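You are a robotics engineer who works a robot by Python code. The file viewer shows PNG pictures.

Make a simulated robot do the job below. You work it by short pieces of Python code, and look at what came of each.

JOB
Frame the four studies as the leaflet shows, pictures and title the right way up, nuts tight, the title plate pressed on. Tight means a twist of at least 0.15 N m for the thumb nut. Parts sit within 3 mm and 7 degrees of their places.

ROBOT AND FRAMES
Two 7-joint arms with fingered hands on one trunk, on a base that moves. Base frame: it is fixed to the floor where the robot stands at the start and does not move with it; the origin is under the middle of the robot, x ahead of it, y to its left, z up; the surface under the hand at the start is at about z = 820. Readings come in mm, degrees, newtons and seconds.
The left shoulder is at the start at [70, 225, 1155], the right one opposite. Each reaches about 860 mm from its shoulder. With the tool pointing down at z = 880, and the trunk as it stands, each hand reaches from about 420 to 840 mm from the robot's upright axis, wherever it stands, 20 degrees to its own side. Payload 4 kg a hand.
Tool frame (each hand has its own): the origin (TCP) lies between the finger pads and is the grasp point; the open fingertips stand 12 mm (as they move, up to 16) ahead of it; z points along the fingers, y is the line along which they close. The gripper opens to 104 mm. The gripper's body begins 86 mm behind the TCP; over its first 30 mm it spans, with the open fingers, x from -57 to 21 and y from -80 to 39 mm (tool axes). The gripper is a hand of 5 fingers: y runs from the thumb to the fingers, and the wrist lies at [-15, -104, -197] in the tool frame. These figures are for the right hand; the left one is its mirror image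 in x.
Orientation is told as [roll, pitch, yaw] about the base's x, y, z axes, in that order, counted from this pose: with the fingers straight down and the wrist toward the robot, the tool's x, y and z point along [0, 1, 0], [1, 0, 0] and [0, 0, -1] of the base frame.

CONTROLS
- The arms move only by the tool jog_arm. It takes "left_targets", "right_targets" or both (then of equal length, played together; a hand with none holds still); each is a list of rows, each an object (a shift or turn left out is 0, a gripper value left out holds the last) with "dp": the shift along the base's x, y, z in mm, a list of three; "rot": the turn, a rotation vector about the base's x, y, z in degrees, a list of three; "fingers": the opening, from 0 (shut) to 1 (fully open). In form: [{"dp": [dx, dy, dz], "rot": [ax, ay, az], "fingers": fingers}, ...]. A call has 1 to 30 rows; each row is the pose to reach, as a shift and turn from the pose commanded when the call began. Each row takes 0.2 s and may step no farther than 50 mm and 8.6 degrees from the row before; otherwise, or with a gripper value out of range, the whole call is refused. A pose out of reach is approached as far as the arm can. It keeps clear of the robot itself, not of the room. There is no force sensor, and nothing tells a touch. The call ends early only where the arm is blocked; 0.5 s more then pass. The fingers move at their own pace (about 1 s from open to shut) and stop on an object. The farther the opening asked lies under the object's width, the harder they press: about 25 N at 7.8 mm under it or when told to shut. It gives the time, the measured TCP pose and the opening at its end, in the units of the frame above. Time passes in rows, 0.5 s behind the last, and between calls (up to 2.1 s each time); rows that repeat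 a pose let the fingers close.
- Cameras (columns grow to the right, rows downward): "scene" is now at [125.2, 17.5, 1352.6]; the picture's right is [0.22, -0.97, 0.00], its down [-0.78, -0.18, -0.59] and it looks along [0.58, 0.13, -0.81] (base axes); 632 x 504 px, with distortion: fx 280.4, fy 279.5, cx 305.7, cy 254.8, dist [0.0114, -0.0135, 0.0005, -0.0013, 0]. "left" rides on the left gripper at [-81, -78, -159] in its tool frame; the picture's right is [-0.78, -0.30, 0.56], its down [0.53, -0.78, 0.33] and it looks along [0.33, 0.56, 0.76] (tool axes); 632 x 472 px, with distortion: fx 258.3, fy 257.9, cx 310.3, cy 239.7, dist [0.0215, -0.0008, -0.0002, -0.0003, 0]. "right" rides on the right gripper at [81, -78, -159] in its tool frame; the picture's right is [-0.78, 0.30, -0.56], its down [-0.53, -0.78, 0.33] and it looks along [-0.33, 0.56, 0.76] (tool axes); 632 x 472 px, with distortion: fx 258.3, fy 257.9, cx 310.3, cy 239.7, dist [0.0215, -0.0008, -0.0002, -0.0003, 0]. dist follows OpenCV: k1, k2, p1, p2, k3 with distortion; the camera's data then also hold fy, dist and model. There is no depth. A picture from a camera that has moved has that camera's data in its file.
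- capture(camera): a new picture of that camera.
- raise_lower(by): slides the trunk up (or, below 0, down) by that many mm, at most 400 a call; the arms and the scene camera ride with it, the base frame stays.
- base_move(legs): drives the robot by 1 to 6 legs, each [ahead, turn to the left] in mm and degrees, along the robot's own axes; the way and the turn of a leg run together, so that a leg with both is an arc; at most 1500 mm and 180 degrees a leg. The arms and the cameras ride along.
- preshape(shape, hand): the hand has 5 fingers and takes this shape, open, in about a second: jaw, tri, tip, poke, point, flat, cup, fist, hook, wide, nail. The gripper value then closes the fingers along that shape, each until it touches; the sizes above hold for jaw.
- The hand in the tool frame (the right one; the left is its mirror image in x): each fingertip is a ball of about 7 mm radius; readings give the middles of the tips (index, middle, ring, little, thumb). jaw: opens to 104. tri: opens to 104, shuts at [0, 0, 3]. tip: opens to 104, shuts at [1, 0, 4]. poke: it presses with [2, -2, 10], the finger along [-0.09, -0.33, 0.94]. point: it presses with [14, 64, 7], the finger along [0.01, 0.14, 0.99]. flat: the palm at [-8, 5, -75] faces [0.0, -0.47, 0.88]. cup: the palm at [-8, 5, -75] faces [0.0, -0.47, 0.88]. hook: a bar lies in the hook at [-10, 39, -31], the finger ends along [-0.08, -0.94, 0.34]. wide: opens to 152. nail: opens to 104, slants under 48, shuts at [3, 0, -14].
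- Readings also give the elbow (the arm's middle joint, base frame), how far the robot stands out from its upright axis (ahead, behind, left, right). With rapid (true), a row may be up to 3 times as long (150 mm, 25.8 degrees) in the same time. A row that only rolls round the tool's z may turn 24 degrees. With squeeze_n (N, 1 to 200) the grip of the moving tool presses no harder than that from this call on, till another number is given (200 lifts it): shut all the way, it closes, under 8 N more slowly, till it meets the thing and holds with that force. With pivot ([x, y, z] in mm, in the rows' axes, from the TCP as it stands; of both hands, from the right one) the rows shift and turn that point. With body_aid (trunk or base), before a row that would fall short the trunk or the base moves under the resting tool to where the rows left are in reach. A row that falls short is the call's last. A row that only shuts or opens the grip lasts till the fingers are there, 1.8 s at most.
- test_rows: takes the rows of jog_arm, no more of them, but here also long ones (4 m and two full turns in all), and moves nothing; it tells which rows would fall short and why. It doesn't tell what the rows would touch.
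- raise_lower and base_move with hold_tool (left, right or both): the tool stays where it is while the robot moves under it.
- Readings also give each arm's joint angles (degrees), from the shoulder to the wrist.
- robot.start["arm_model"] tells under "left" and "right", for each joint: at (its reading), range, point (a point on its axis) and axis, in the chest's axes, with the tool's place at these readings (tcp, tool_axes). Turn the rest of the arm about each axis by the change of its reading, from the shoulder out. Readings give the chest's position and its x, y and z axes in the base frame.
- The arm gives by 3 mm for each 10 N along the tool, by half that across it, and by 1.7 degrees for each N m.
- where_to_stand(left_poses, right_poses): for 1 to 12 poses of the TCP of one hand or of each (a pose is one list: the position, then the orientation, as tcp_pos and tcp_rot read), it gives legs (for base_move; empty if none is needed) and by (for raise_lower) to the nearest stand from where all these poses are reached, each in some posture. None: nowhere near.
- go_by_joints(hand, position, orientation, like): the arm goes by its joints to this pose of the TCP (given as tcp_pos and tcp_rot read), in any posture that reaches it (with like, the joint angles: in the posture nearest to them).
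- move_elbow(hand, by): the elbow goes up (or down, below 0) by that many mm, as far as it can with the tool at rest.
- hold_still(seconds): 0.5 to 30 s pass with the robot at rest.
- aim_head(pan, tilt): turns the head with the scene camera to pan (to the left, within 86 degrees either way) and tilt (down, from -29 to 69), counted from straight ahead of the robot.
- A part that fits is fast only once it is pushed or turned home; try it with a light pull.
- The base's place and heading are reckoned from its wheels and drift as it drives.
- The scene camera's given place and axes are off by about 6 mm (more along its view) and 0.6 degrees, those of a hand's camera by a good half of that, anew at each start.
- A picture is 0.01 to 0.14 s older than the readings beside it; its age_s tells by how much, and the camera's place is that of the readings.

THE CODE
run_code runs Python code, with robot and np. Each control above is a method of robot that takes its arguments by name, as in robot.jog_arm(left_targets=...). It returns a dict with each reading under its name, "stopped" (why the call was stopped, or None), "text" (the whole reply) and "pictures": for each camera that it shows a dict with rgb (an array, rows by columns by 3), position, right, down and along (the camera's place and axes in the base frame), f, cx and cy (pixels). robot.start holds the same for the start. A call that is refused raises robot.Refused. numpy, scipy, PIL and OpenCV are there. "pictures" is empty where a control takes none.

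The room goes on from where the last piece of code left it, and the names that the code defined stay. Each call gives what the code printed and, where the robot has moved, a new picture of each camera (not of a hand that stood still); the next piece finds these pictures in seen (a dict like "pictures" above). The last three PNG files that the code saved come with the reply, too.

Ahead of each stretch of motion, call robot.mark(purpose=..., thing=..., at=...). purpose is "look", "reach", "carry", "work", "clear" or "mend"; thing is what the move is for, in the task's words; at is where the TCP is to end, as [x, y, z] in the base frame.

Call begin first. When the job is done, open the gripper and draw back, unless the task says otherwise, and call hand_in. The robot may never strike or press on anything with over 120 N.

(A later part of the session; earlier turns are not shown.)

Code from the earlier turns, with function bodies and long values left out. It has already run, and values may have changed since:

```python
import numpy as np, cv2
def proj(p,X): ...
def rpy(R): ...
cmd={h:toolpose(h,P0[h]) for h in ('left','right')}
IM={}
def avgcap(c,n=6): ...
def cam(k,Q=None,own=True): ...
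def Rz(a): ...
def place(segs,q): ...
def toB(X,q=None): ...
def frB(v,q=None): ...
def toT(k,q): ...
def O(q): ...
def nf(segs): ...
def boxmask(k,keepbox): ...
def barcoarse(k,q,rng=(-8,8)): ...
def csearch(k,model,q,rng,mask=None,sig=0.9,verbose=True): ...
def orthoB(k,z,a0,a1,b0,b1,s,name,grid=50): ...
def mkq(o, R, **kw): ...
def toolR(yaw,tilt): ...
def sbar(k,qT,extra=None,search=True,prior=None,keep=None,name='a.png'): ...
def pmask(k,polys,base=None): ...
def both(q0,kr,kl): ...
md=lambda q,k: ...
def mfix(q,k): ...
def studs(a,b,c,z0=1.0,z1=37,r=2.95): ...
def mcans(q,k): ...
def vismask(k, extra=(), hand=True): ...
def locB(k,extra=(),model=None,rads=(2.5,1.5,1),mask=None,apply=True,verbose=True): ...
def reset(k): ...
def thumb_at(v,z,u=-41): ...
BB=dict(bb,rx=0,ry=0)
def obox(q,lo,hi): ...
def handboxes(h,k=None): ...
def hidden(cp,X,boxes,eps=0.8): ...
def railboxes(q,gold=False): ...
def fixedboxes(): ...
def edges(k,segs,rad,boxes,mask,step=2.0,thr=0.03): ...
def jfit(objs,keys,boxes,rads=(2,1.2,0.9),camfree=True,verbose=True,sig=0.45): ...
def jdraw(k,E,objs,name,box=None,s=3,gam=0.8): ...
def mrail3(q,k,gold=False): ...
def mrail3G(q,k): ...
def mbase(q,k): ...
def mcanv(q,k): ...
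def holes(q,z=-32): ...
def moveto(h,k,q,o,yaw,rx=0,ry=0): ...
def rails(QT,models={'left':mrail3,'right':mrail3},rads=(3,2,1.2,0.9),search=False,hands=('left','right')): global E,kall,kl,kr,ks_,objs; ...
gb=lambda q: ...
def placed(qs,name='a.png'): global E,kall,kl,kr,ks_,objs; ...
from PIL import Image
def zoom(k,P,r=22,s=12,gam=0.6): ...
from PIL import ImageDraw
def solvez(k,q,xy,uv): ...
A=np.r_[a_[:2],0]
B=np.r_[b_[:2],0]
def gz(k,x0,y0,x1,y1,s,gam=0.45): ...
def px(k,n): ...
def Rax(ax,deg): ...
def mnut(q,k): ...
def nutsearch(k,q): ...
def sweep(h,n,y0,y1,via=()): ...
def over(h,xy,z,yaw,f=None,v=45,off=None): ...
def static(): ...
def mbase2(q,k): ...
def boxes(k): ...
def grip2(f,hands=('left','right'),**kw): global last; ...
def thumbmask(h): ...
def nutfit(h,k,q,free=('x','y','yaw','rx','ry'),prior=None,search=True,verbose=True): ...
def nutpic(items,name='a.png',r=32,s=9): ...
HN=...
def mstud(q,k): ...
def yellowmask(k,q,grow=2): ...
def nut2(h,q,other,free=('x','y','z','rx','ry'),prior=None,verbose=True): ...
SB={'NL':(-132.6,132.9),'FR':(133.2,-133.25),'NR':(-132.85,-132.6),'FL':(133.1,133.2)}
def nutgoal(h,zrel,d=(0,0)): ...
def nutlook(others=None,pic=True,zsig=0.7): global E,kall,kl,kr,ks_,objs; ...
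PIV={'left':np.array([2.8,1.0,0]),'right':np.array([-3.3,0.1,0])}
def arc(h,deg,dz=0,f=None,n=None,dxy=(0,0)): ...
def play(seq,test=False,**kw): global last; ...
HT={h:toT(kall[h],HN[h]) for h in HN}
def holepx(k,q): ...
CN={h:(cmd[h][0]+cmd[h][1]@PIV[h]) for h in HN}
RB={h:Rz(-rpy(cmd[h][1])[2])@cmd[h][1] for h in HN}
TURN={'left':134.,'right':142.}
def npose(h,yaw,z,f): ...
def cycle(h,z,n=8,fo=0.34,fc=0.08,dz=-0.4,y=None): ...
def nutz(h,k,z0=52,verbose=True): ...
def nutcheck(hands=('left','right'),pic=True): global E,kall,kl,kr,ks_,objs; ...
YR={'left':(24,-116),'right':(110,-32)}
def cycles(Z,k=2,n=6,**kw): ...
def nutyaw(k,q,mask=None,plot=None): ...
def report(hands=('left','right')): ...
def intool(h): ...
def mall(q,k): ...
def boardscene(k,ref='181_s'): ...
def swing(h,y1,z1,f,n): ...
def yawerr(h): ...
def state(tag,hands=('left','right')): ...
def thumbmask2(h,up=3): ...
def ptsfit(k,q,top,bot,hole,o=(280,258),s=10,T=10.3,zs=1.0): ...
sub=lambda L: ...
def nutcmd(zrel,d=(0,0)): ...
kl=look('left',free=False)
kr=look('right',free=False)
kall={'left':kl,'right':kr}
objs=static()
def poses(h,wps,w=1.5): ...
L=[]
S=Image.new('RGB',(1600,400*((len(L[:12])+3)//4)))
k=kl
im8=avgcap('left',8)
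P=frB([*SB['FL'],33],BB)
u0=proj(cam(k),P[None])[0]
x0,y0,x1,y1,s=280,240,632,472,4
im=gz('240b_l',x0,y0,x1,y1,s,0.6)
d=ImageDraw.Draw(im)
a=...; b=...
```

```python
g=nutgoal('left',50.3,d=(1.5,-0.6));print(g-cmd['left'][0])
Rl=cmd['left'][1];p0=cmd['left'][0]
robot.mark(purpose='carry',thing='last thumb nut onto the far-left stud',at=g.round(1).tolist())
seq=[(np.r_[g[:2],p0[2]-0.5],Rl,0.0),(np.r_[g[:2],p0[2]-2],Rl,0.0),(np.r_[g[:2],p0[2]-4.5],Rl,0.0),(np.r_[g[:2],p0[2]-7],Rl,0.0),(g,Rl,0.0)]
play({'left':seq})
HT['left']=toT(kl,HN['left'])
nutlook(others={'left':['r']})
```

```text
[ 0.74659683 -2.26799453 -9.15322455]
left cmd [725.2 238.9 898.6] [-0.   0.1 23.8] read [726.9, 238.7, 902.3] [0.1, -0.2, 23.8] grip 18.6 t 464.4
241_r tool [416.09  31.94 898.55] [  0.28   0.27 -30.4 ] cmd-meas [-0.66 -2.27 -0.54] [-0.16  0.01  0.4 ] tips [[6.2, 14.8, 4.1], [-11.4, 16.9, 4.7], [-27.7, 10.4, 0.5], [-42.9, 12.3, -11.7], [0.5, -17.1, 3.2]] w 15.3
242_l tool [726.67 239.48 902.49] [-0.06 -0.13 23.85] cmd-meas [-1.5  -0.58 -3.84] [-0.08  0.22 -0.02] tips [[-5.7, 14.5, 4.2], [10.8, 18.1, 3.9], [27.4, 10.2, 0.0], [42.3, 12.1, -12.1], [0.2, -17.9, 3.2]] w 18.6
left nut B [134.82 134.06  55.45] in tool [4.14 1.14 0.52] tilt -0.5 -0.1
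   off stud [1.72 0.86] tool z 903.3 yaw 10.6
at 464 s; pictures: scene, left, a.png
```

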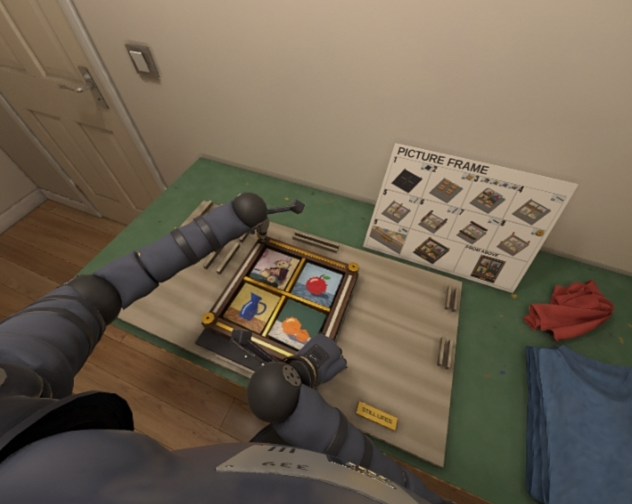

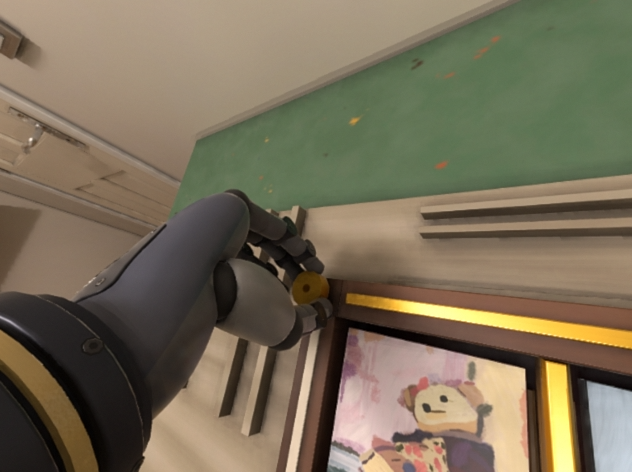

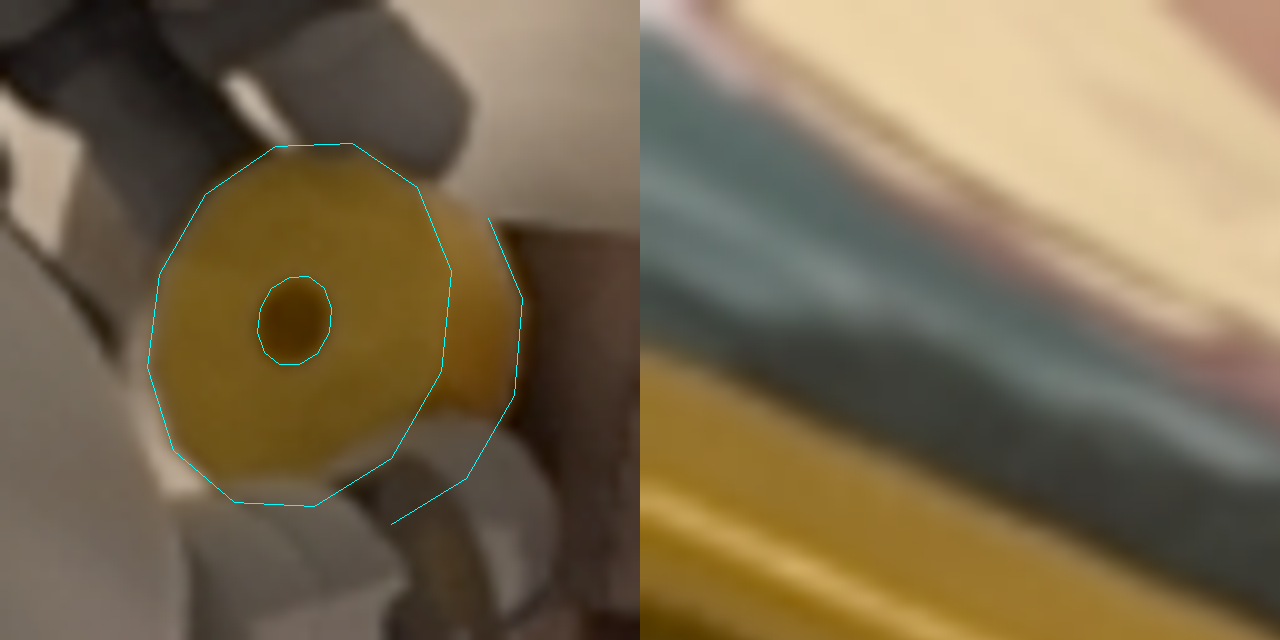

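```python
PIV['left']=np.array([3.6,0.6,0])
sh=0.2*A-1.0*B
p0,Rl=cmd['left'];c=p0+Rl@PIV['left'];sq=[];n=15
for i in range(1,n+1):
    Rn=Rz(-128*i/n)@Rl;u=min(1,i/4)
    sq.append((c-Rn@PIV['left']+sh*u+np.array([0,0,1.2*u-1.2*max(0,(i-7)/8)]),Rn,0.0))
sr=cycle('right',897.9,n=6,dz=-0.3)
if play({'left':sq,'right':sr},test=True):
    robot.mark(purpose='work',thing='start the last thumb nut; run the near-right nut down',at=sq[-1][0].round(1).tolist())
    HT['left']=toT(kl,HN['left'])
    play({'left':sq,'right':sr});TURN['right']+=140;TURN['left']=128
    nutlook(others={'left':['s']})
    HN['right']=nutz('right',kr,51);print(intool('right'))
```

```text
every row is in reach
left cmd [720.9 242.9 898.6] [  -0.     0.1 -104.2] read [720.9, 243.4, 900.1] [0.0, -0.3, -104.0] grip 19.3 t 467.8
right cmd [415.4  29.7 897.6] [  0.1   0.2 -30. ] read [415.9, 30.7, 896.0] [0.2, 0.3, -30.4] grip 18.7 t 467.8
243_r tool [415.08  30.74 896.98] [  0.33   0.26 -30.46] cmd-meas [ 0.35 -1.07  0.63] [-0.21  0.05  0.46] tips [[6.0, 15.6, 3.7], [-11.2, 18.0, 3.4], [-26.6, 13.4, 0.2], [-42.8, 14.0, -11.9], [0.5, -17.1, 3.2]] w 18.7
244_l tool [721.65 244.58 898.52] [   0.01   -0.29 -103.9 ] cmd-meas [-0.71 -1.7   0.13] [ 0.4  -0.04 -0.27] tips [[-7.2, 14.5, 4.0], [10.8, 18.1, 3.9], [27.4, 10.2, 0.0], [42.3, 12.1, -12.1], [-0.4, -16.4, 2.8]] w 19.3
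left nut B [134.39 132.65  51.65] in tool [4.08 1.63 0.29] tilt 1.2 -1.3
   off stud [ 1.29 -0.55] tool z 899.2 yaw 19.4
right 243_r top z_rel 51.02 off [-0.17 -0.03] yaw 20.3 tool z 898.6
(array([-2.57,  2.24,  3.  ]), array([ 0.24, -0.81, -1.02]))
at 468 s; pictures: scene, right, left, a.png
```

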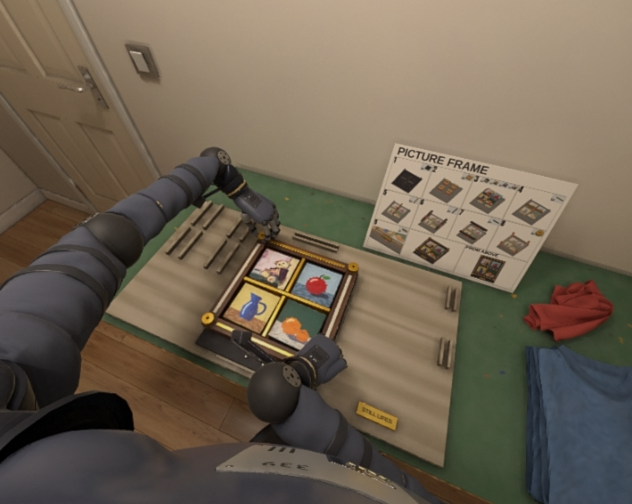

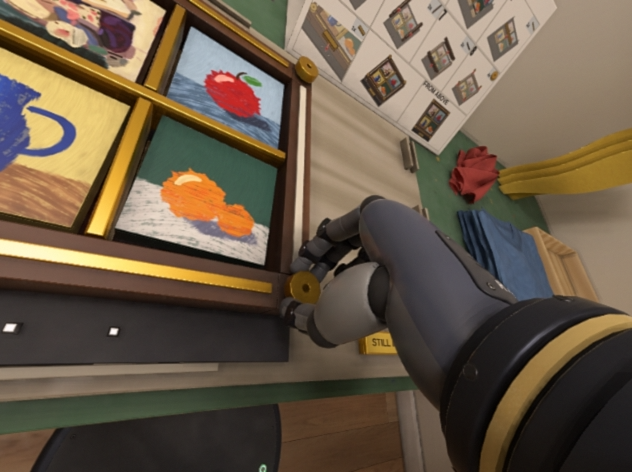

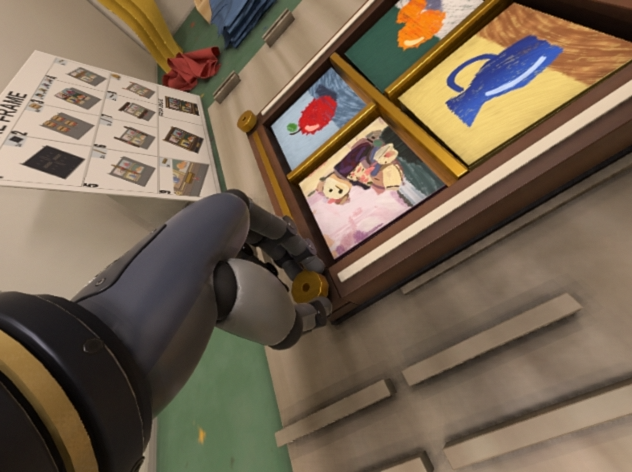

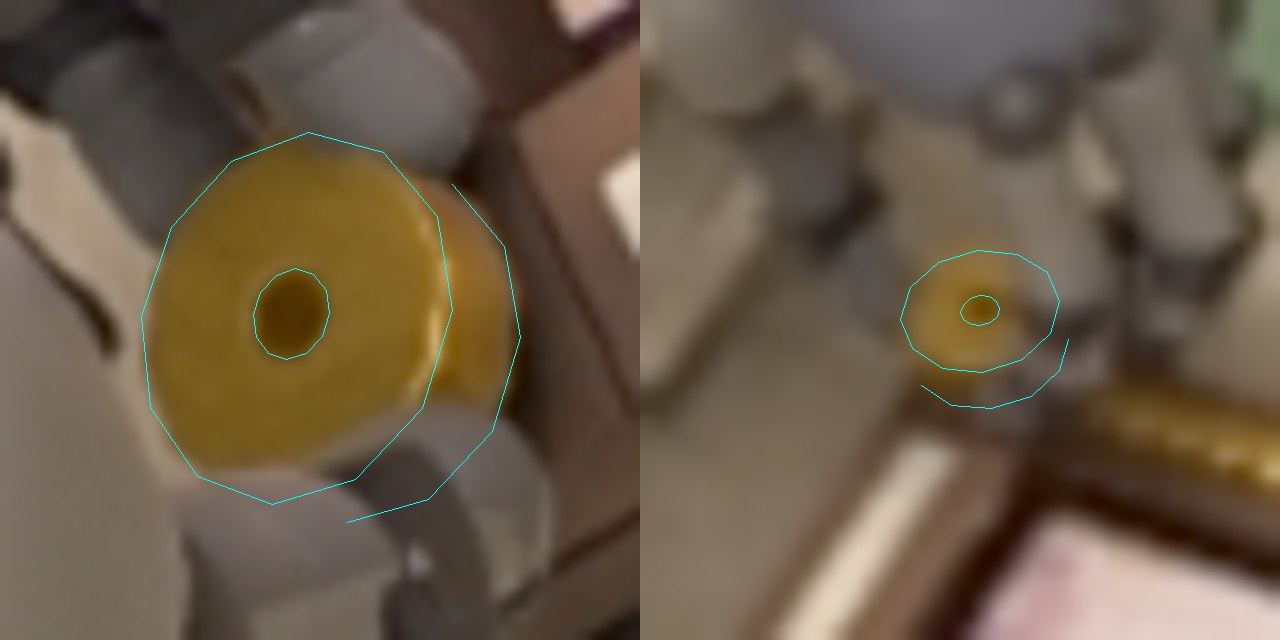

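```python
qq=nutfit('right',kr,dict(HN['right'],Tn=10.3),free=('x','y','yaw'))
p0,Rl=cmd['left']
sq=[(p0+[0,0,2.5],Rl,0.0),(p0+[0,0,5],Rl,0.0)]
robot.mark(purpose='work',thing='light pull on the last thumb nut',at=sq[-1][0].round(1).tolist())
play({'left':sq})
HT['left']=toT(kl,HN['left'])
nutlook(others={'left':['s']})
```

```text
{'x': (415.4, 0.11), 'y': (26.93, 0.11), 'yaw': (-139.77, 4.69)} {'243_r': (34, 0.23)}
right nut in tool [-2.97  1.95  0.28] axis in tool [ 0.2 -0.4] yaw-tool 10.3
left cmd [720.9 242.9 903.6] [  -0.     0.1 -104.2] read [720.6, 244.2, 900.1] [-0.2, -0.2, -104.1] grip 18.8 t 468.5
245_r tool [415.88  31.9  896.49] [  0.12   0.39 -30.29] cmd-meas [-0.44 -2.23  1.12] [-0.09 -0.18  0.29] tips [[6.0, 15.6, 3.7], [-11.2, 18.0, 3.4], [-26.6, 13.4, 0.2], [-42.8, 14.0, -11.9], [0.5, -17.1, 3.2]] w 18.4
246_l tool [721.03 244.7  901.24] [  -0.26   -0.22 -104.04] cmd-meas [-0.09 -1.82  2.41] [ 0.26 -0.29 -0.13] tips [[-7.2, 14.5, 4.0], [10.8, 18.1, 3.9], [27.4, 10.2, 0.0], [42.3, 12.1, -12.1], [-0.1, -17.7, 1.1]] w 18.8
left nut B [133.41 132.04  53.14] in tool [3.78 1.22 0.47] tilt 0.7 -0.4
   off stud [ 0.31 -1.16] tool z 900.9 yaw 5.0
at 469 s; pictures: scene, a.png
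```

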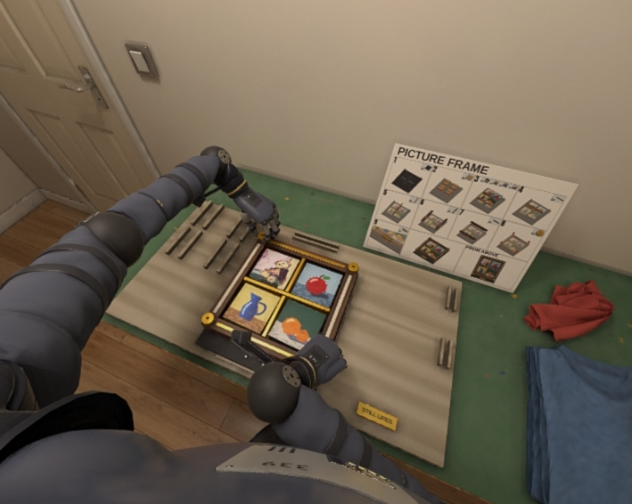

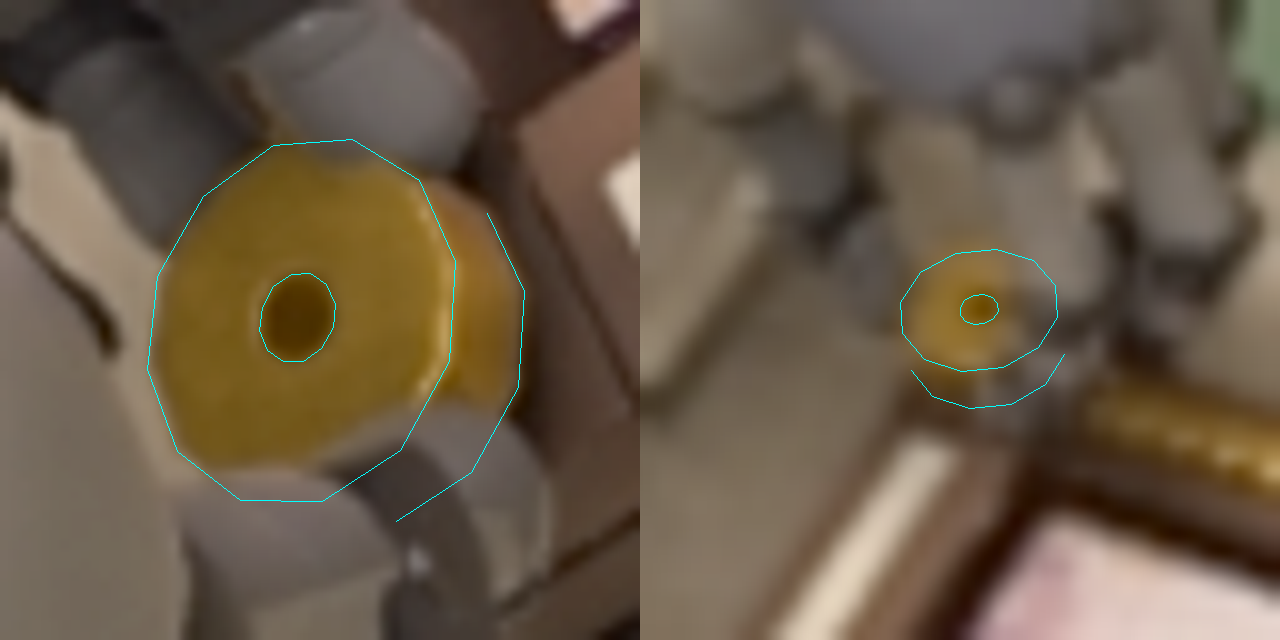

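```python
p0,Rl=cmd['left'];CN['left']=p0+Rl@np.array([3.8,1.0,0]);PIV['left']=np.array([3.2,0.4,0]);RB['left']=Rz(-rpy(Rl)[2])@Rl;YR['left']=(30,-110)
CN['right']=CN['right']+[0.7,-0.66,0];PIV['right']=np.array([-2.8,0.2,0])
print(CN)
sq={'left':cycle('left',898.6,n=6,dz=-0.3,y=rpy(Rl)[2])+cycle('left',898.3,n=6,dz=-0.3,y=-110),'right':cycle('right',897.7,n=6,dz=-0.3)+cycle('right',897.6,n=6,dz=-0.3,y=-30)}
if play(sq,test=True):
    robot.mark(purpose='work',thing='run the far-left and near-right thumb nuts down',at=sq['left'][-1][0].round(1).tolist())
    play(sq);TURN['left']+=280;TURN['right']+=280
    SB['FL']=(134.0,132.6)
    report()
    for h in kall: print(h,intool(h))
```

```text
{'left': array([724.38093837, 240.98071676, 903.6422829 ]), 'right': array([414.6505374 ,  26.63350677, 898.78916486])}
every row is in reach
left cmd [721.5 242.5 898. ] [  -0.     0.1 -110. ] read [721.2, 243.8, 897.6] [0.0, -0.1, -109.9] grip 20.7 t 478.4
right cmd [415.9  29.2 897.3] [  0.1   0.2 -30. ] read [416.1, 30.4, 898.1] [0.2, 0.2, -30.3] grip 18.1 t 478.4
left 248_l top z_rel 52.59 off [-0.35 -0.15] yaw 14.7 tool z 898.0
    tips [[-6.4, 15.8, 3.3], [10.8, 18.1, 3.9], [27.2, 12.5, 0.1], [43.2, 14.8, -13.0], [-0.4, -15.7, 1.8]] turned 408
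right 247_r top z_rel 51.16 off [-0.27 -0.07] yaw 19.7 tool z 899.6
    tips [[7.6, 15.4, 4.0], [-10.9, 16.0, 4.1], [-27.9, 10.1, 0.1], [-41.6, 10.6, -12.2], [1.4, -18.5, 3.4]] turned 828.0
    left yaw {0: (16.4, np.float64(0.14), 37), 2: (8.0, np.float64(0.12), 23), None: (16.1, np.float64(0.11), 65)} rot read [0.0, -0.1, -109.9] cmd [  -0.     0.1 -110. ]
    right yaw {0: (28.0, np.float64(0.1), 24), 1: (15.0, np.float64(0.06), 10), 2: (8.9, np.float64(0.18), 15), None: (0.7, np.float64(0.03), 49)} rot read [0.2, 0.2, -30.3] cmd [  0.1   0.2 -30. ]
left (array([3.19, 1.06, 2.35]), array([-0.35, -1.88,  0.05]))
right (array([-2.  ,  1.38,  4.03]), array([ 0.22, -0.4 , -2.34]))
at 478 s; pictures: scene, left, a.png
```

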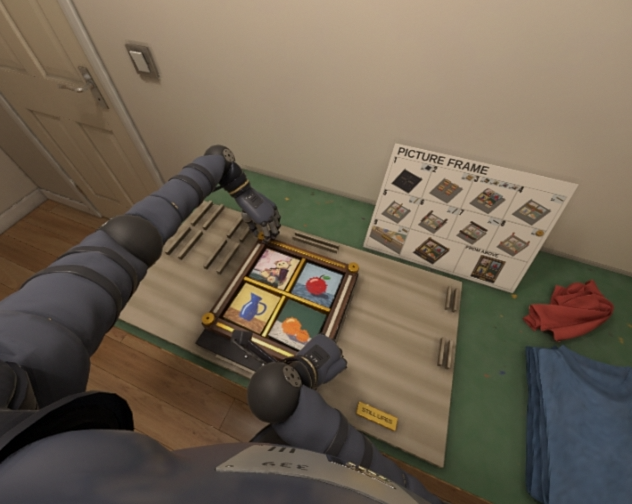

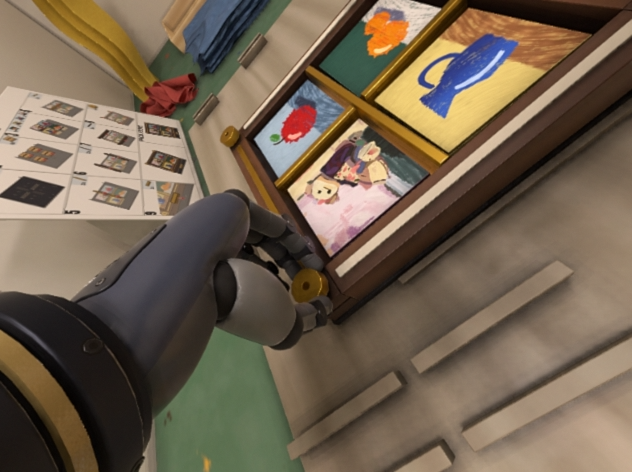

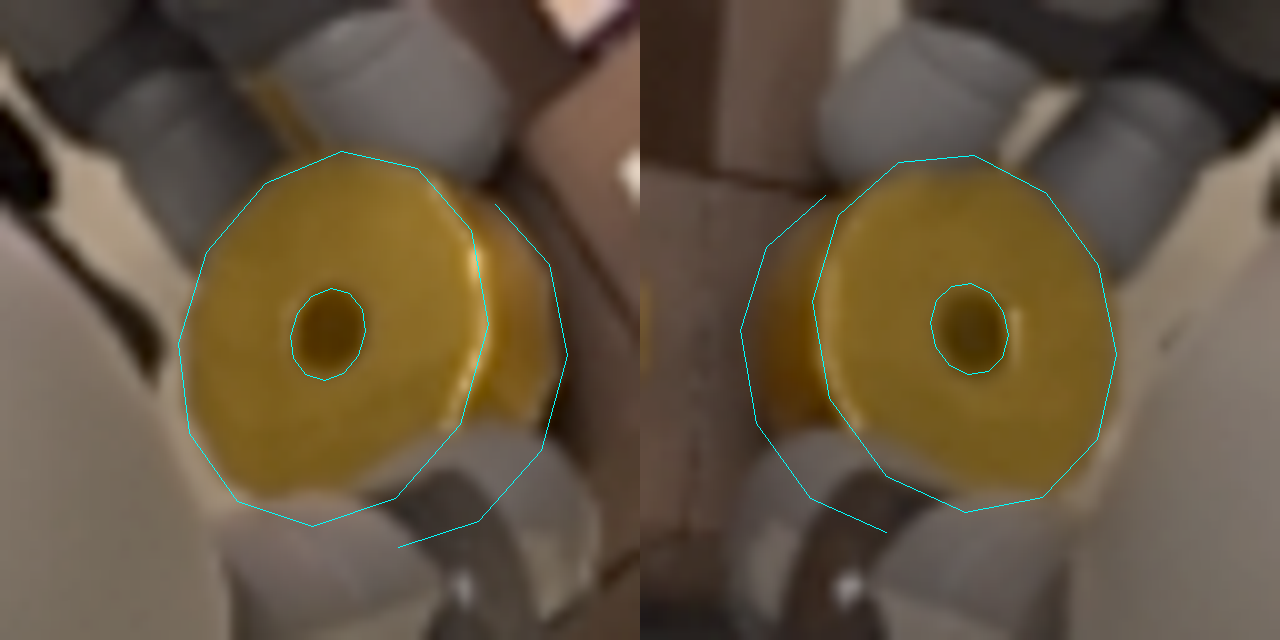

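```python
robot.mark(purpose='work',thing='run the far-left and near-right thumb nuts down',at=[721.5,242.5,897.5])
cycles({'left':898.1,'right':897.4},k=2)
report()
for h in kall: print(h,intool(h))
```

```text
left cmd [721.5 242.5 897.8] [  -0.     0.1 -110. ] read [722.1, 243.6, 899.4] [0.0, -0.2, -110.0] grip 15.8 t 488.1
right cmd [415.9  29.2 897.1] [  0.1   0.2 -30. ] read [414.9, 30.4, 897.5] [0.4, 0.2, -30.3] grip 19.6 t 488.1
left 250_l top z_rel 51.55 off [-0.23 -0.1 ] yaw 16.1 tool z 898.2
    tips [[-7.1, 16.4, 4.4], [11.3, 16.4, 4.1], [26.5, 9.2, 1.2], [43.2, 11.8, -12.2], [-1.6, -16.4, 3.3]] turned 688
right 249_r top z_rel 49.86 off [-0.18 -0.06] yaw 20.8 tool z 899.1
    tips [[5.9, 15.9, 4.4], [-10.6, 17.0, 4.3], [-27.6, 12.6, 0.3], [-42.8, 15.2, -12.2], [0.8, -16.8, 3.1]] turned 1108.0
    left yaw {0: (23.5, np.float64(0.15), 37), 2: (10.7, np.float64(0.17), 23), None: (23.1, np.float64(0.08), 64)} rot read [0.0, -0.2, -110.0] cmd [  -0.     0.1 -110. ]
    right yaw {0: (22.6, np.float64(0.13), 25), 2: (6.6, np.float64(0.07), 19), None: (22.9, np.float64(0.07), 44)} rot read [0.4, 0.2, -30.3] cmd [  0.1   0.2 -30. ]
left (array([2.17, 0.04, 2.55]), array([-0.97, -0.57, -0.36]))
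right (array([-1.8 ,  2.09,  3.43]), array([ 0.96, -0.56, -1.94]))
at 488 s; pictures: scene, left, a.png
```

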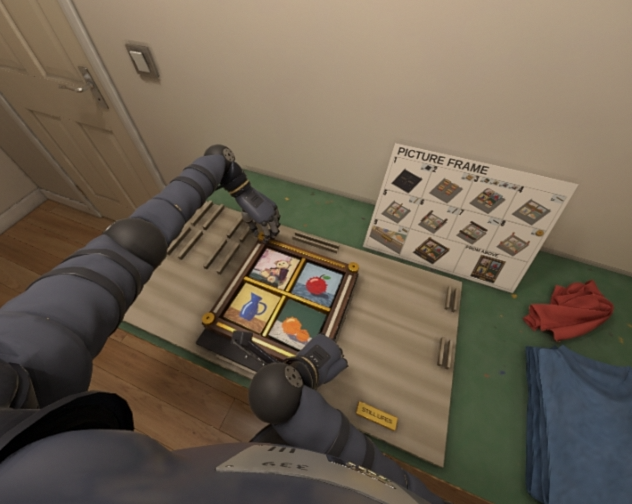

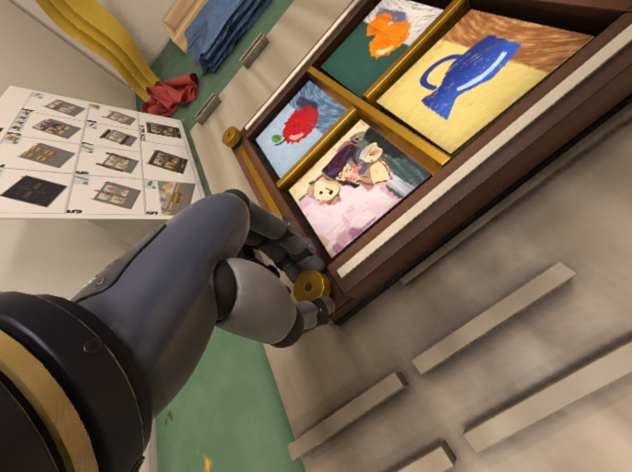

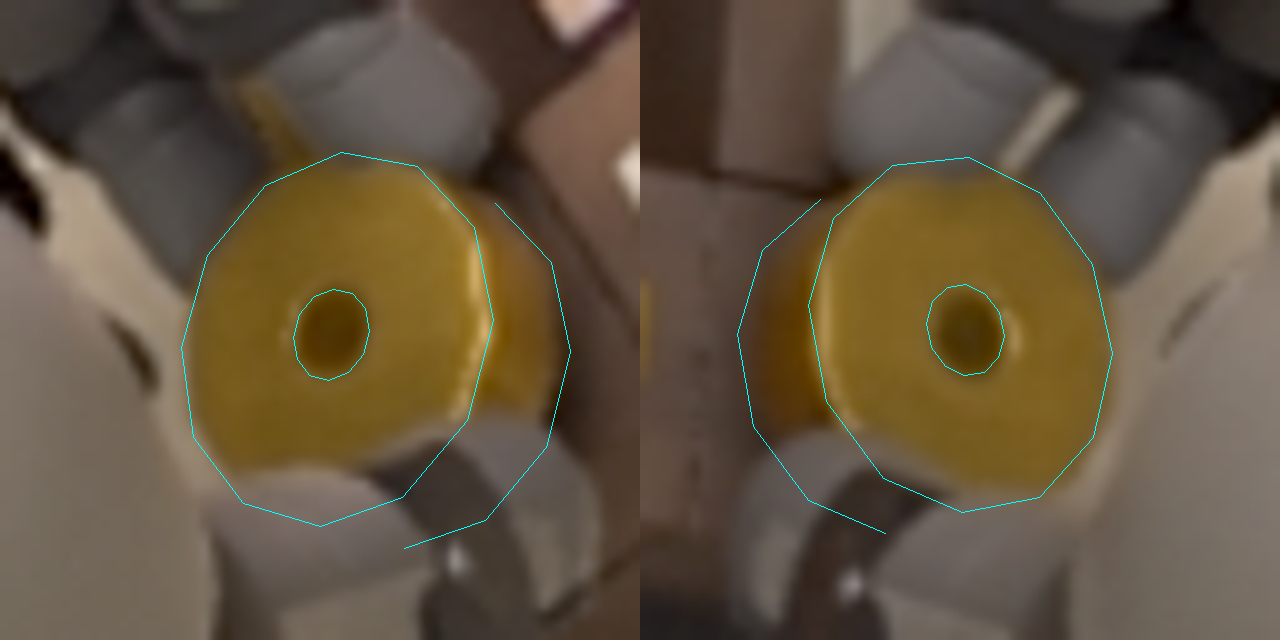

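```python
cycles({'left':897.8,'right':897.1},k=2)
report()
for h in kall: print(h,intool(h))
```

```text
left cmd [721.5 242.5 897.5] [  -0.     0.1 -110. ] read [721.8, 244.5, 897.2] [0.2, 0.0, -109.8] grip 18.4 t 497.7
right cmd [415.9  29.2 896.8] [  0.1   0.2 -30. ] read [415.6, 29.9, 898.7] [0.3, -0.1, -30.4] grip 19.3 t 497.7
left 252_l top z_rel 50.18 off [-0.15 -0.08] yaw 20.0 tool z 897.4
    tips [[-5.8, 17.3, 3.2], [10.7, 18.3, 3.7], [26.4, 12.9, 0.1], [41.4, 15.6, -12.2], [-1.4, -16.2, 2.8]] turned 968
right 251_r top z_rel 49.21 off [-0.14 -0.04] yaw 20.1 tool z 898.2
    tips [[5.8, 15.0, 4.3], [-10.6, 17.0, 4.3], [-28.9, 10.4, 0.3], [-42.0, 12.3, -12.1], [-0.1, -16.6, 3.4]] turned 1388.0
    left yaw {0: (22.9, np.float64(0.14), 39), 2: (6.6, np.float64(0.14), 23), None: (22.6, np.float64(0.08), 66)} rot read [0.2, 0.0, -109.8] cmd [  -0.     0.1 -110. ]
    right yaw {0: (3.9, np.float64(0.03), 27), 2: (10.9, np.float64(0.14), 26), None: (8.8, np.float64(0.05), 53)} rot read [0.3, -0.1, -30.4] cmd [  0.1   0.2 -30. ]
left (array([2.96, 1.97, 1.82]), array([-0.83, -2.64,  0.09]))
right (array([-2.53,  1.34,  2.62]), array([-0.05, -0.85, -1.42]))
at 498 s; pictures: scene, a.png
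```

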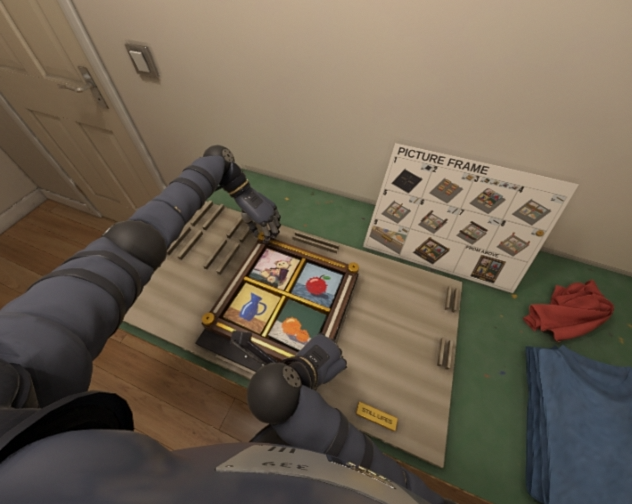

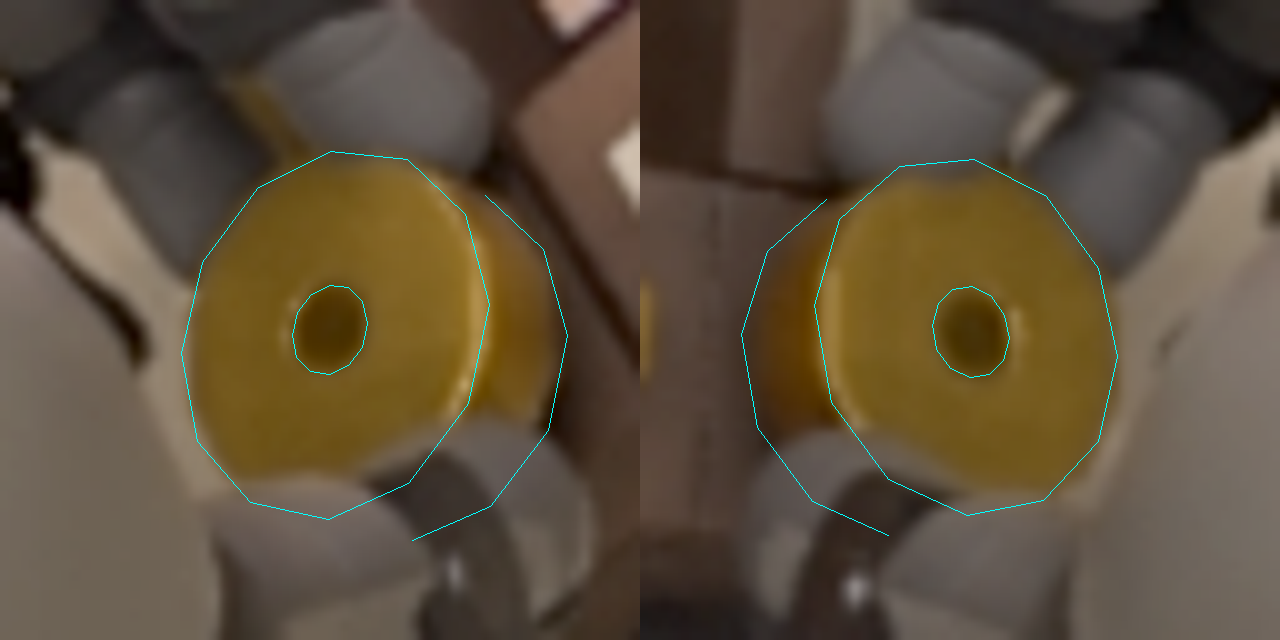

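```python
YR['right']=(68,-16)
cycles({'left':897.5,'right':896.9},k=1)
report()
for h in kall: print(h,intool(h))
```

```text
left cmd [721.5 242.5 897.2] [  -0.     0.1 -110. ] read [721.0, 243.9, 897.8] [0.2, 0.1, -110.1] grip 18.0 t 503.0
right cmd [415.2  29.4 896.6] [  0.1   0.2 -16. ] read [413.8, 25.4, 895.9] [-0.4, 0.3, -15.4] grip 20.4 t 503.0
left 254_l top z_rel 49.67 off [-0.23 -0.1 ] yaw 19.8 tool z 898.0
    tips [[-6.2, 15.1, 3.6], [10.7, 17.0, 4.0], [26.4, 12.9, 0.1], [41.8, 13.8, -12.2], [-0.4, -17.1, 3.0]] turned 1108
right 253_r top z_rel 48.8 off [-0.19 -0.12] yaw 29.1 tool z 897.0
    tips [[5.1, 19.7, 3.5], [-11.3, 12.4, 2.5], [-28.1, 12.4, 1.1], [-41.8, 14.1, -12.6], [-2.4, -16.7, 2.5]] turned 1472.0
    left yaw {0: (15.7, np.float64(0.12), 39), 2: (24.7, np.float64(0.02), 19), None: (15.8, np.float64(0.1), 58)} rot read [0.2, 0.1, -110.1] cmd [  -0.     0.1 -110. ]
    right yaw {0: (3.4, np.float64(0.08), 84), 2: (26.2, np.float64(0.14), 32), None: (1.5, np.float64(0.07), 116)} rot read [-0.4, 0.3, -15.4] cmd [  0.1   0.2 -16. ]
left (array([4.19, 0.37, 2.41]), array([ 0.84, -1.56, -0.81]))
right (array([4.19, 2.04, 1.35]), array([ 2.43,  5.74, -0.39]))
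at 503 s; pictures: scene, right, a.png
```

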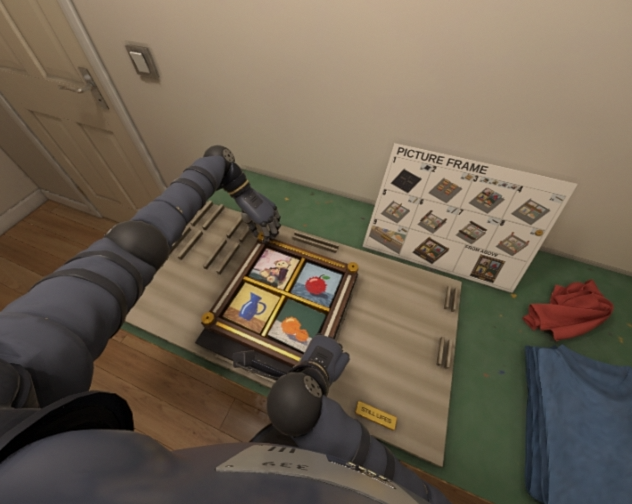

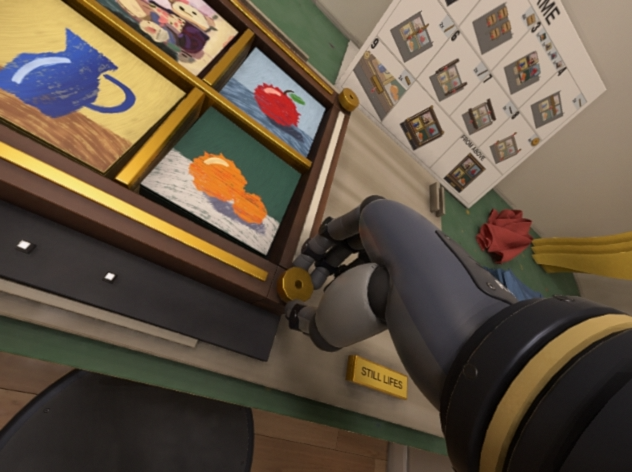

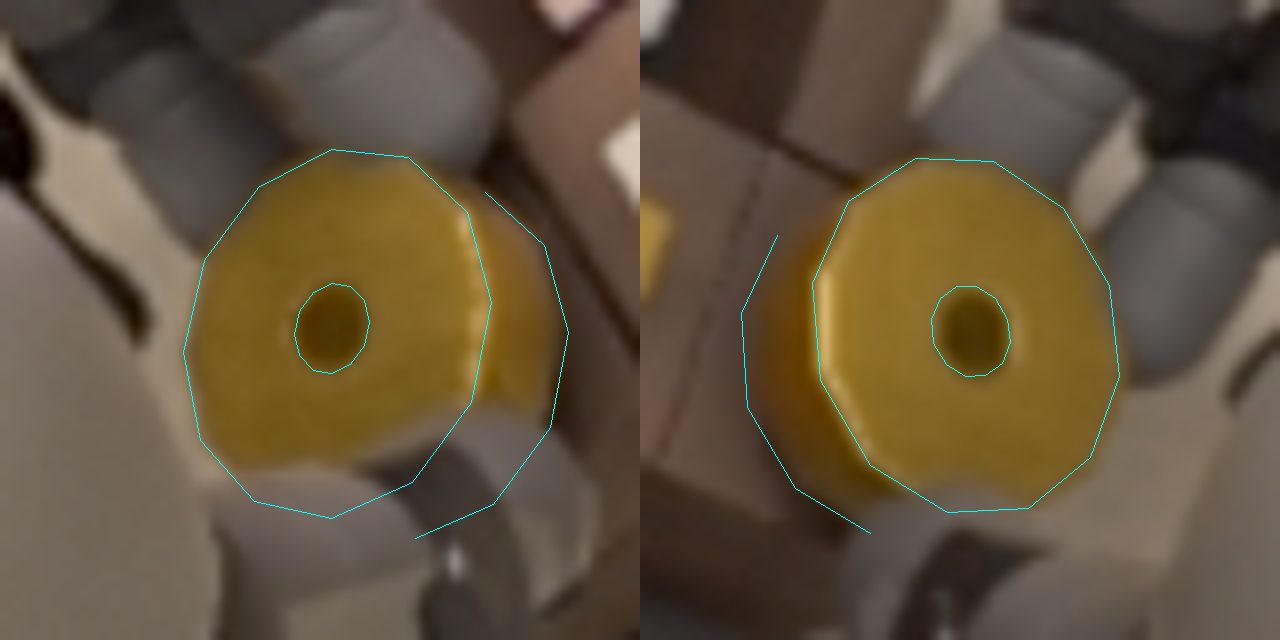

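```python
sq={'left':cycle('left',897.4,n=6,dz=-0.3)+cycle('left',897.3,n=6,dz=-0.3,y=-110),
    'right':[npose('right',-16,896.8,0.36),npose('right',-16,897.0,0.36),npose('right',-8,897.0,0.36),npose('right',0,897.0,0.36),npose('right',2,897.0,0.36)]}
play(sq);TURN['left']+=280
report()
for h in kall: print(h,intool(h))
```

```text
left cmd [721.5 242.5 897. ] [  -0.     0.1 -110. ] read [722.2, 244.1, 897.7] [0.0, 0.0, -109.9] grip 20.5 t 512.4
right cmd [414.4  29.4 897. ] [0.1 0.2 2. ] read [416.4, 30.4, 896.7] [0.3, 0.1, 2.1] grip 37.7 t 512.4
left 256_l top z_rel 49.18 off [-0.12 -0.06] yaw 28.6 tool z 896.9
    tips [[-5.9, 17.4, 3.2], [10.7, 17.0, 4.0], [28.0, 11.9, 0.5], [41.6, 14.6, -12.4], [-1.4, -16.5, 3.3]] turned 1388
right 255_r top z_rel 48.94 off [-0.16 -0.16] yaw 14.8 tool z 898.3
    tips [[6.6, 26.0, 4.0], [-11.3, 25.8, 3.5], [-27.8, 25.9, 1.1], [-41.9, 27.9, -13.2], [0.1, -26.8, 2.5]] turned 1472.0
    left yaw {0: (23.8, np.float64(0.13), 43), 2: (29.9, np.float64(0.18), 23), None: (25.0, np.float64(0.12), 66)} rot read [0.0, 0.0, -109.9] cmd [  -0.     0.1 -110. ]
    right yaw {0: (25.4, np.float64(0.18), 39), 2: (28.1, np.float64(0.18), 38), None: (26.4, np.float64(0.17), 77)} rot read [0.3, 0.1, 2.1] cmd [0.1 0.2 2. ]
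left (array([2.54, 0.86, 1.31]), array([-0.88, -1.46,  0.08]))
right (array([-0.65,  1.97,  2.69]), array([ 0.51,  1.72, -1.28]))
at 512 s; pictures: scene, right, a.png
```

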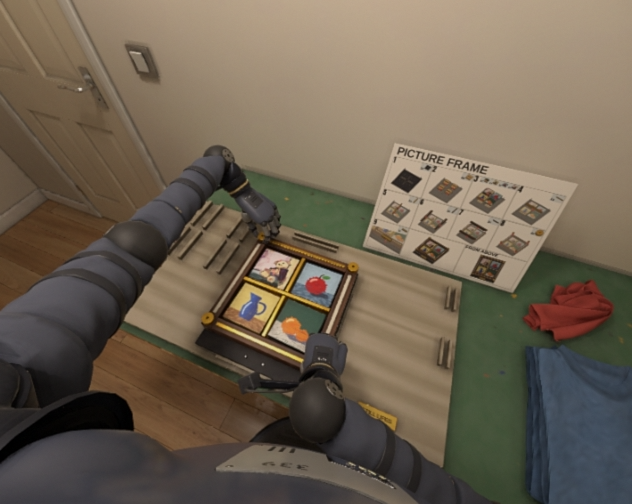

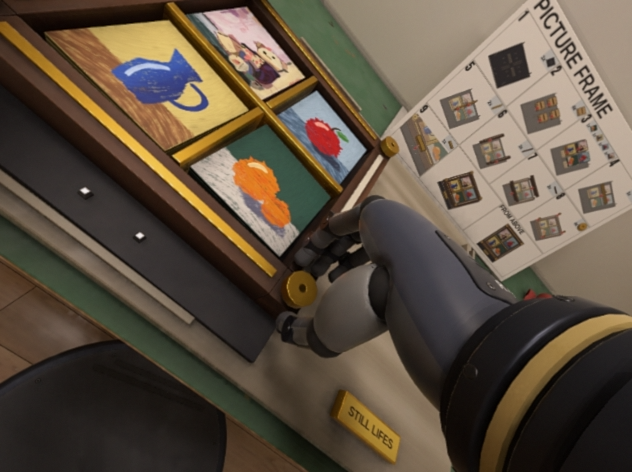

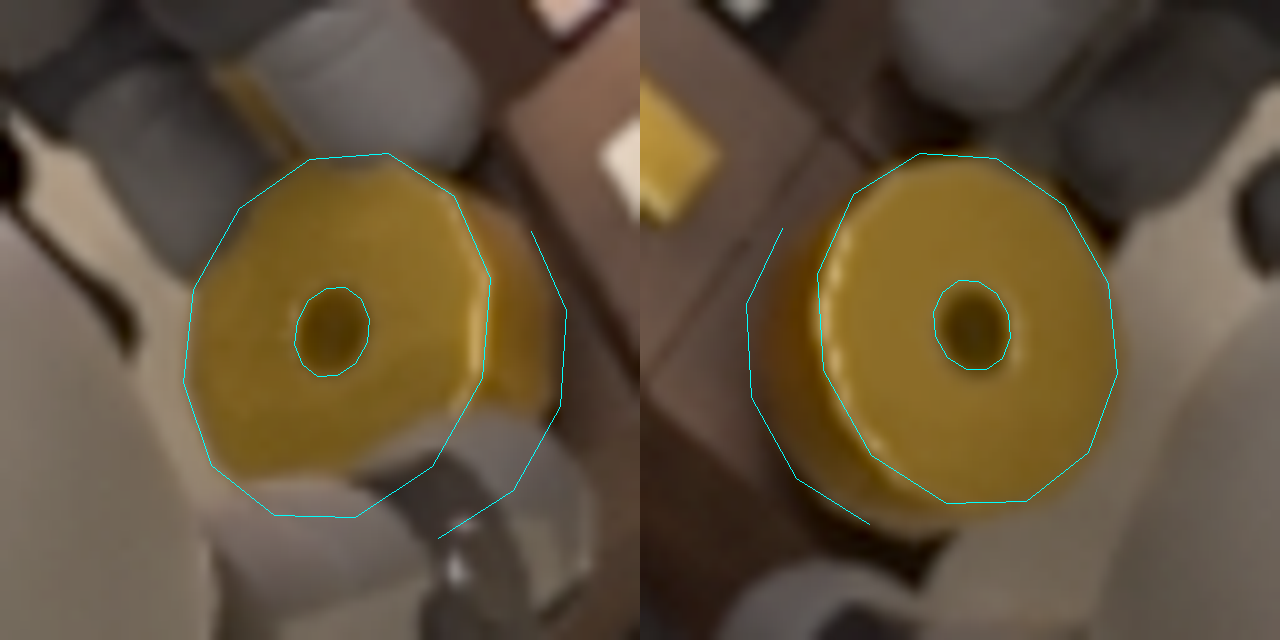

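```python
YR['left']=(-58,-110)
CN['right']=cmd['right'][0]+cmd['right'][1]@np.array([-0.65,1.7,0]);PIV['right']=np.array([-2.8,0.6,0])
sq={'left':cycle('left',897.1,n=3,dz=-0.1),'right':[npose('right',2,896.6,0.36),npose('right',2,895.7,0.36)]}
play(sq);TURN['left']+=52
report()
for h in kall: print(h,intool(h))
```

```text
left cmd [721.5 242.5 897. ] [  -0.     0.1 -110. ] read [722.7, 244.4, 897.8] [0.1, 0.1, -110.1] grip 16.6 t 515.1
right cmd [415.4  31.6 895.7] [0.1 0.2 2. ] read [415.7, 31.7, 896.8] [0.3, 0.0, 2.1] grip 37.9 t 515.1
left 258_l top z_rel 48.67 off [-0.21 -0.09] yaw 11.5 tool z 897.6
    tips [[-6.8, 17.1, 3.4], [12.3, 17.2, 3.5], [27.9, 8.7, -0.8], [42.0, 11.5, -11.3], [-1.4, -16.5, 3.3]] turned 1440
right 257_r top z_rel 48.75 off [-0.17 -0.18] yaw 27.3 tool z 897.5
    tips [[6.6, 26.0, 4.0], [-11.3, 25.8, 3.5], [-27.8, 25.9, 1.1], [-41.9, 27.9, -13.2], [0.1, -26.8, 2.5]] turned 1472.0
    left yaw {0: (24.8, np.float64(0.15), 42), 2: (11.4, np.float64(0.17), 18), None: (24.3, np.float64(0.1), 60)} rot read [0.1, 0.1, -110.1] cmd [  -0.     0.1 -110. ]
    right yaw {0: (2.7, np.float64(0.1), 33), 2: (27.5, np.float64(0.15), 24), None: (0.9, np.float64(0.1), 57)} rot read [0.3, 0.0, 2.1] cmd [0.1 0.2 2. ]
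left (array([2.68, 1.42, 1.94]), array([-0.95, -2.04, -0.55]))
right (array([-2.67, -0.1 ,  1.88]), array([-0.45,  1.8 , -1.78]))
at 515 s; pictures: scene, left, a.png
```

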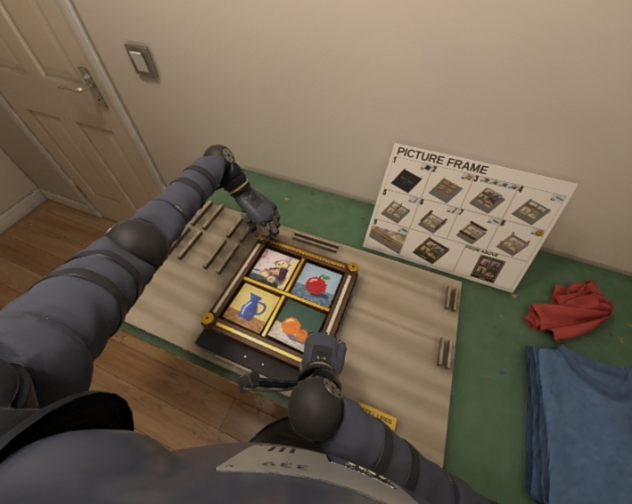

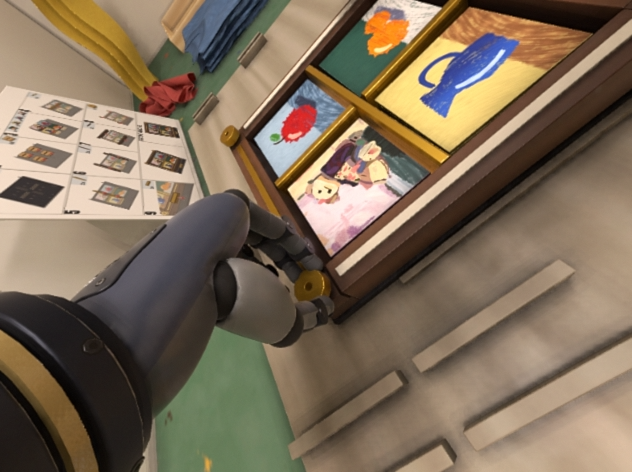

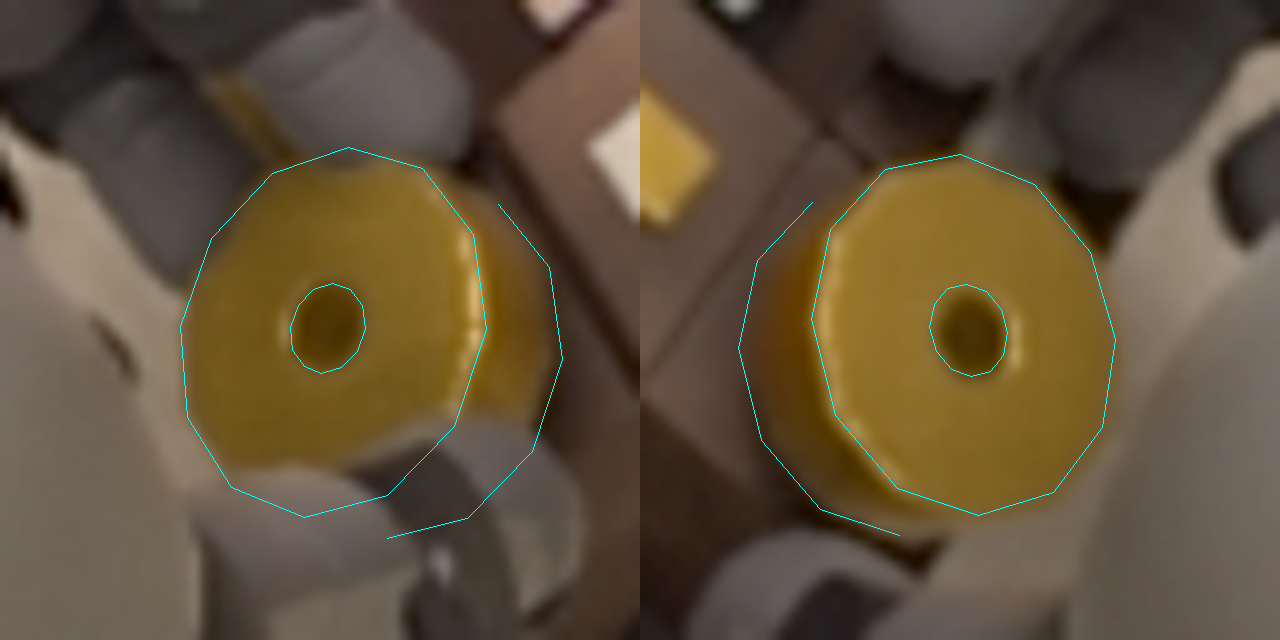

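```python
robot.mark(purpose='work',thing='tighten the near-right thumb nut; run the far-left nut down',at=cmd['right'][0].round(1).tolist())
grip2(0.0,hands=('right',),squeeze_n=21)
YR['left']=(-66,-110)
sq={'left':cycle('left',897.0,n=3,dz=-0.1),'right':arc('right',-22,0,n=8)}
play(sq);TURN['left']+=44
s1=state('twisted')
nutpic([(kall[h],HN[h]) for h in kall],r=32,s=10)
```

```text
right grip 16.6 [[6.6, 13.8, 3.8], [-11.4, 15.6, 4.5], [-28.5, 9.3, -0.8], [-42.7, 11.0, -12.6], [1.3, -19.1, 2.7]] [415.5, 32.0, 896.3] None t 516.9
left cmd [721.5 242.5 896.9] [  -0.     0.1 -110. ] read [722.3, 244.8, 897.4] [0.2, -0.2, -110.2] grip 18.5 t 519.0
right cmd [416.5  31.7 895.7] [  0.1   0.2 -20. ] read [417.7, 32.4, 896.8] [0.2, 0.2, -19.8] grip 15.8 t 519.0
left 260_l top z_rel 48.47 off [-0.2  -0.09] yaw 16.6 tool z 896.7
    tips [[-6.1, 18.0, 3.2], [11.3, 18.0, 3.0], [27.7, 12.5, -0.4], [42.6, 14.9, -12.3], [-2.0, -16.7, 3.2]] turned 1484
right 259_r top z_rel 49.23 off [-0.19 -0.09] yaw 14.8 tool z 896.9
    tips [[5.6, 13.0, 4.2], [-11.5, 16.2, 3.9], [-28.5, 9.3, -0.8], [-42.7, 11.0, -12.6], [-0.5, -16.7, 1.1]] turned 1472.0
   twisted left true yaw-cmd 0.42 read-cmd -0.2 (array([2.12, 1.75, 1.14]), array([-1.58, -2.17,  0.17])) {0: (25.0, np.float64(0.14), 45), 1: (8.3, np.float64(0.12), 6), 2: (1.0, np.float64(0.16), 27), None: (26.6, np.float64(0.11), 78)}
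   twisted right true yaw-cmd 0.65 read-cmd 0.2 (array([-4.34,  0.46,  1.26]), array([-0.38,  0.28, -1.17])) {0: (26.5, np.float64(0.08), 34), 2: (16.7, np.float64(0.15), 16), None: (24.0, np.float64(0.06), 50)}
at 519 s; pictures: scene, right, a.png
```

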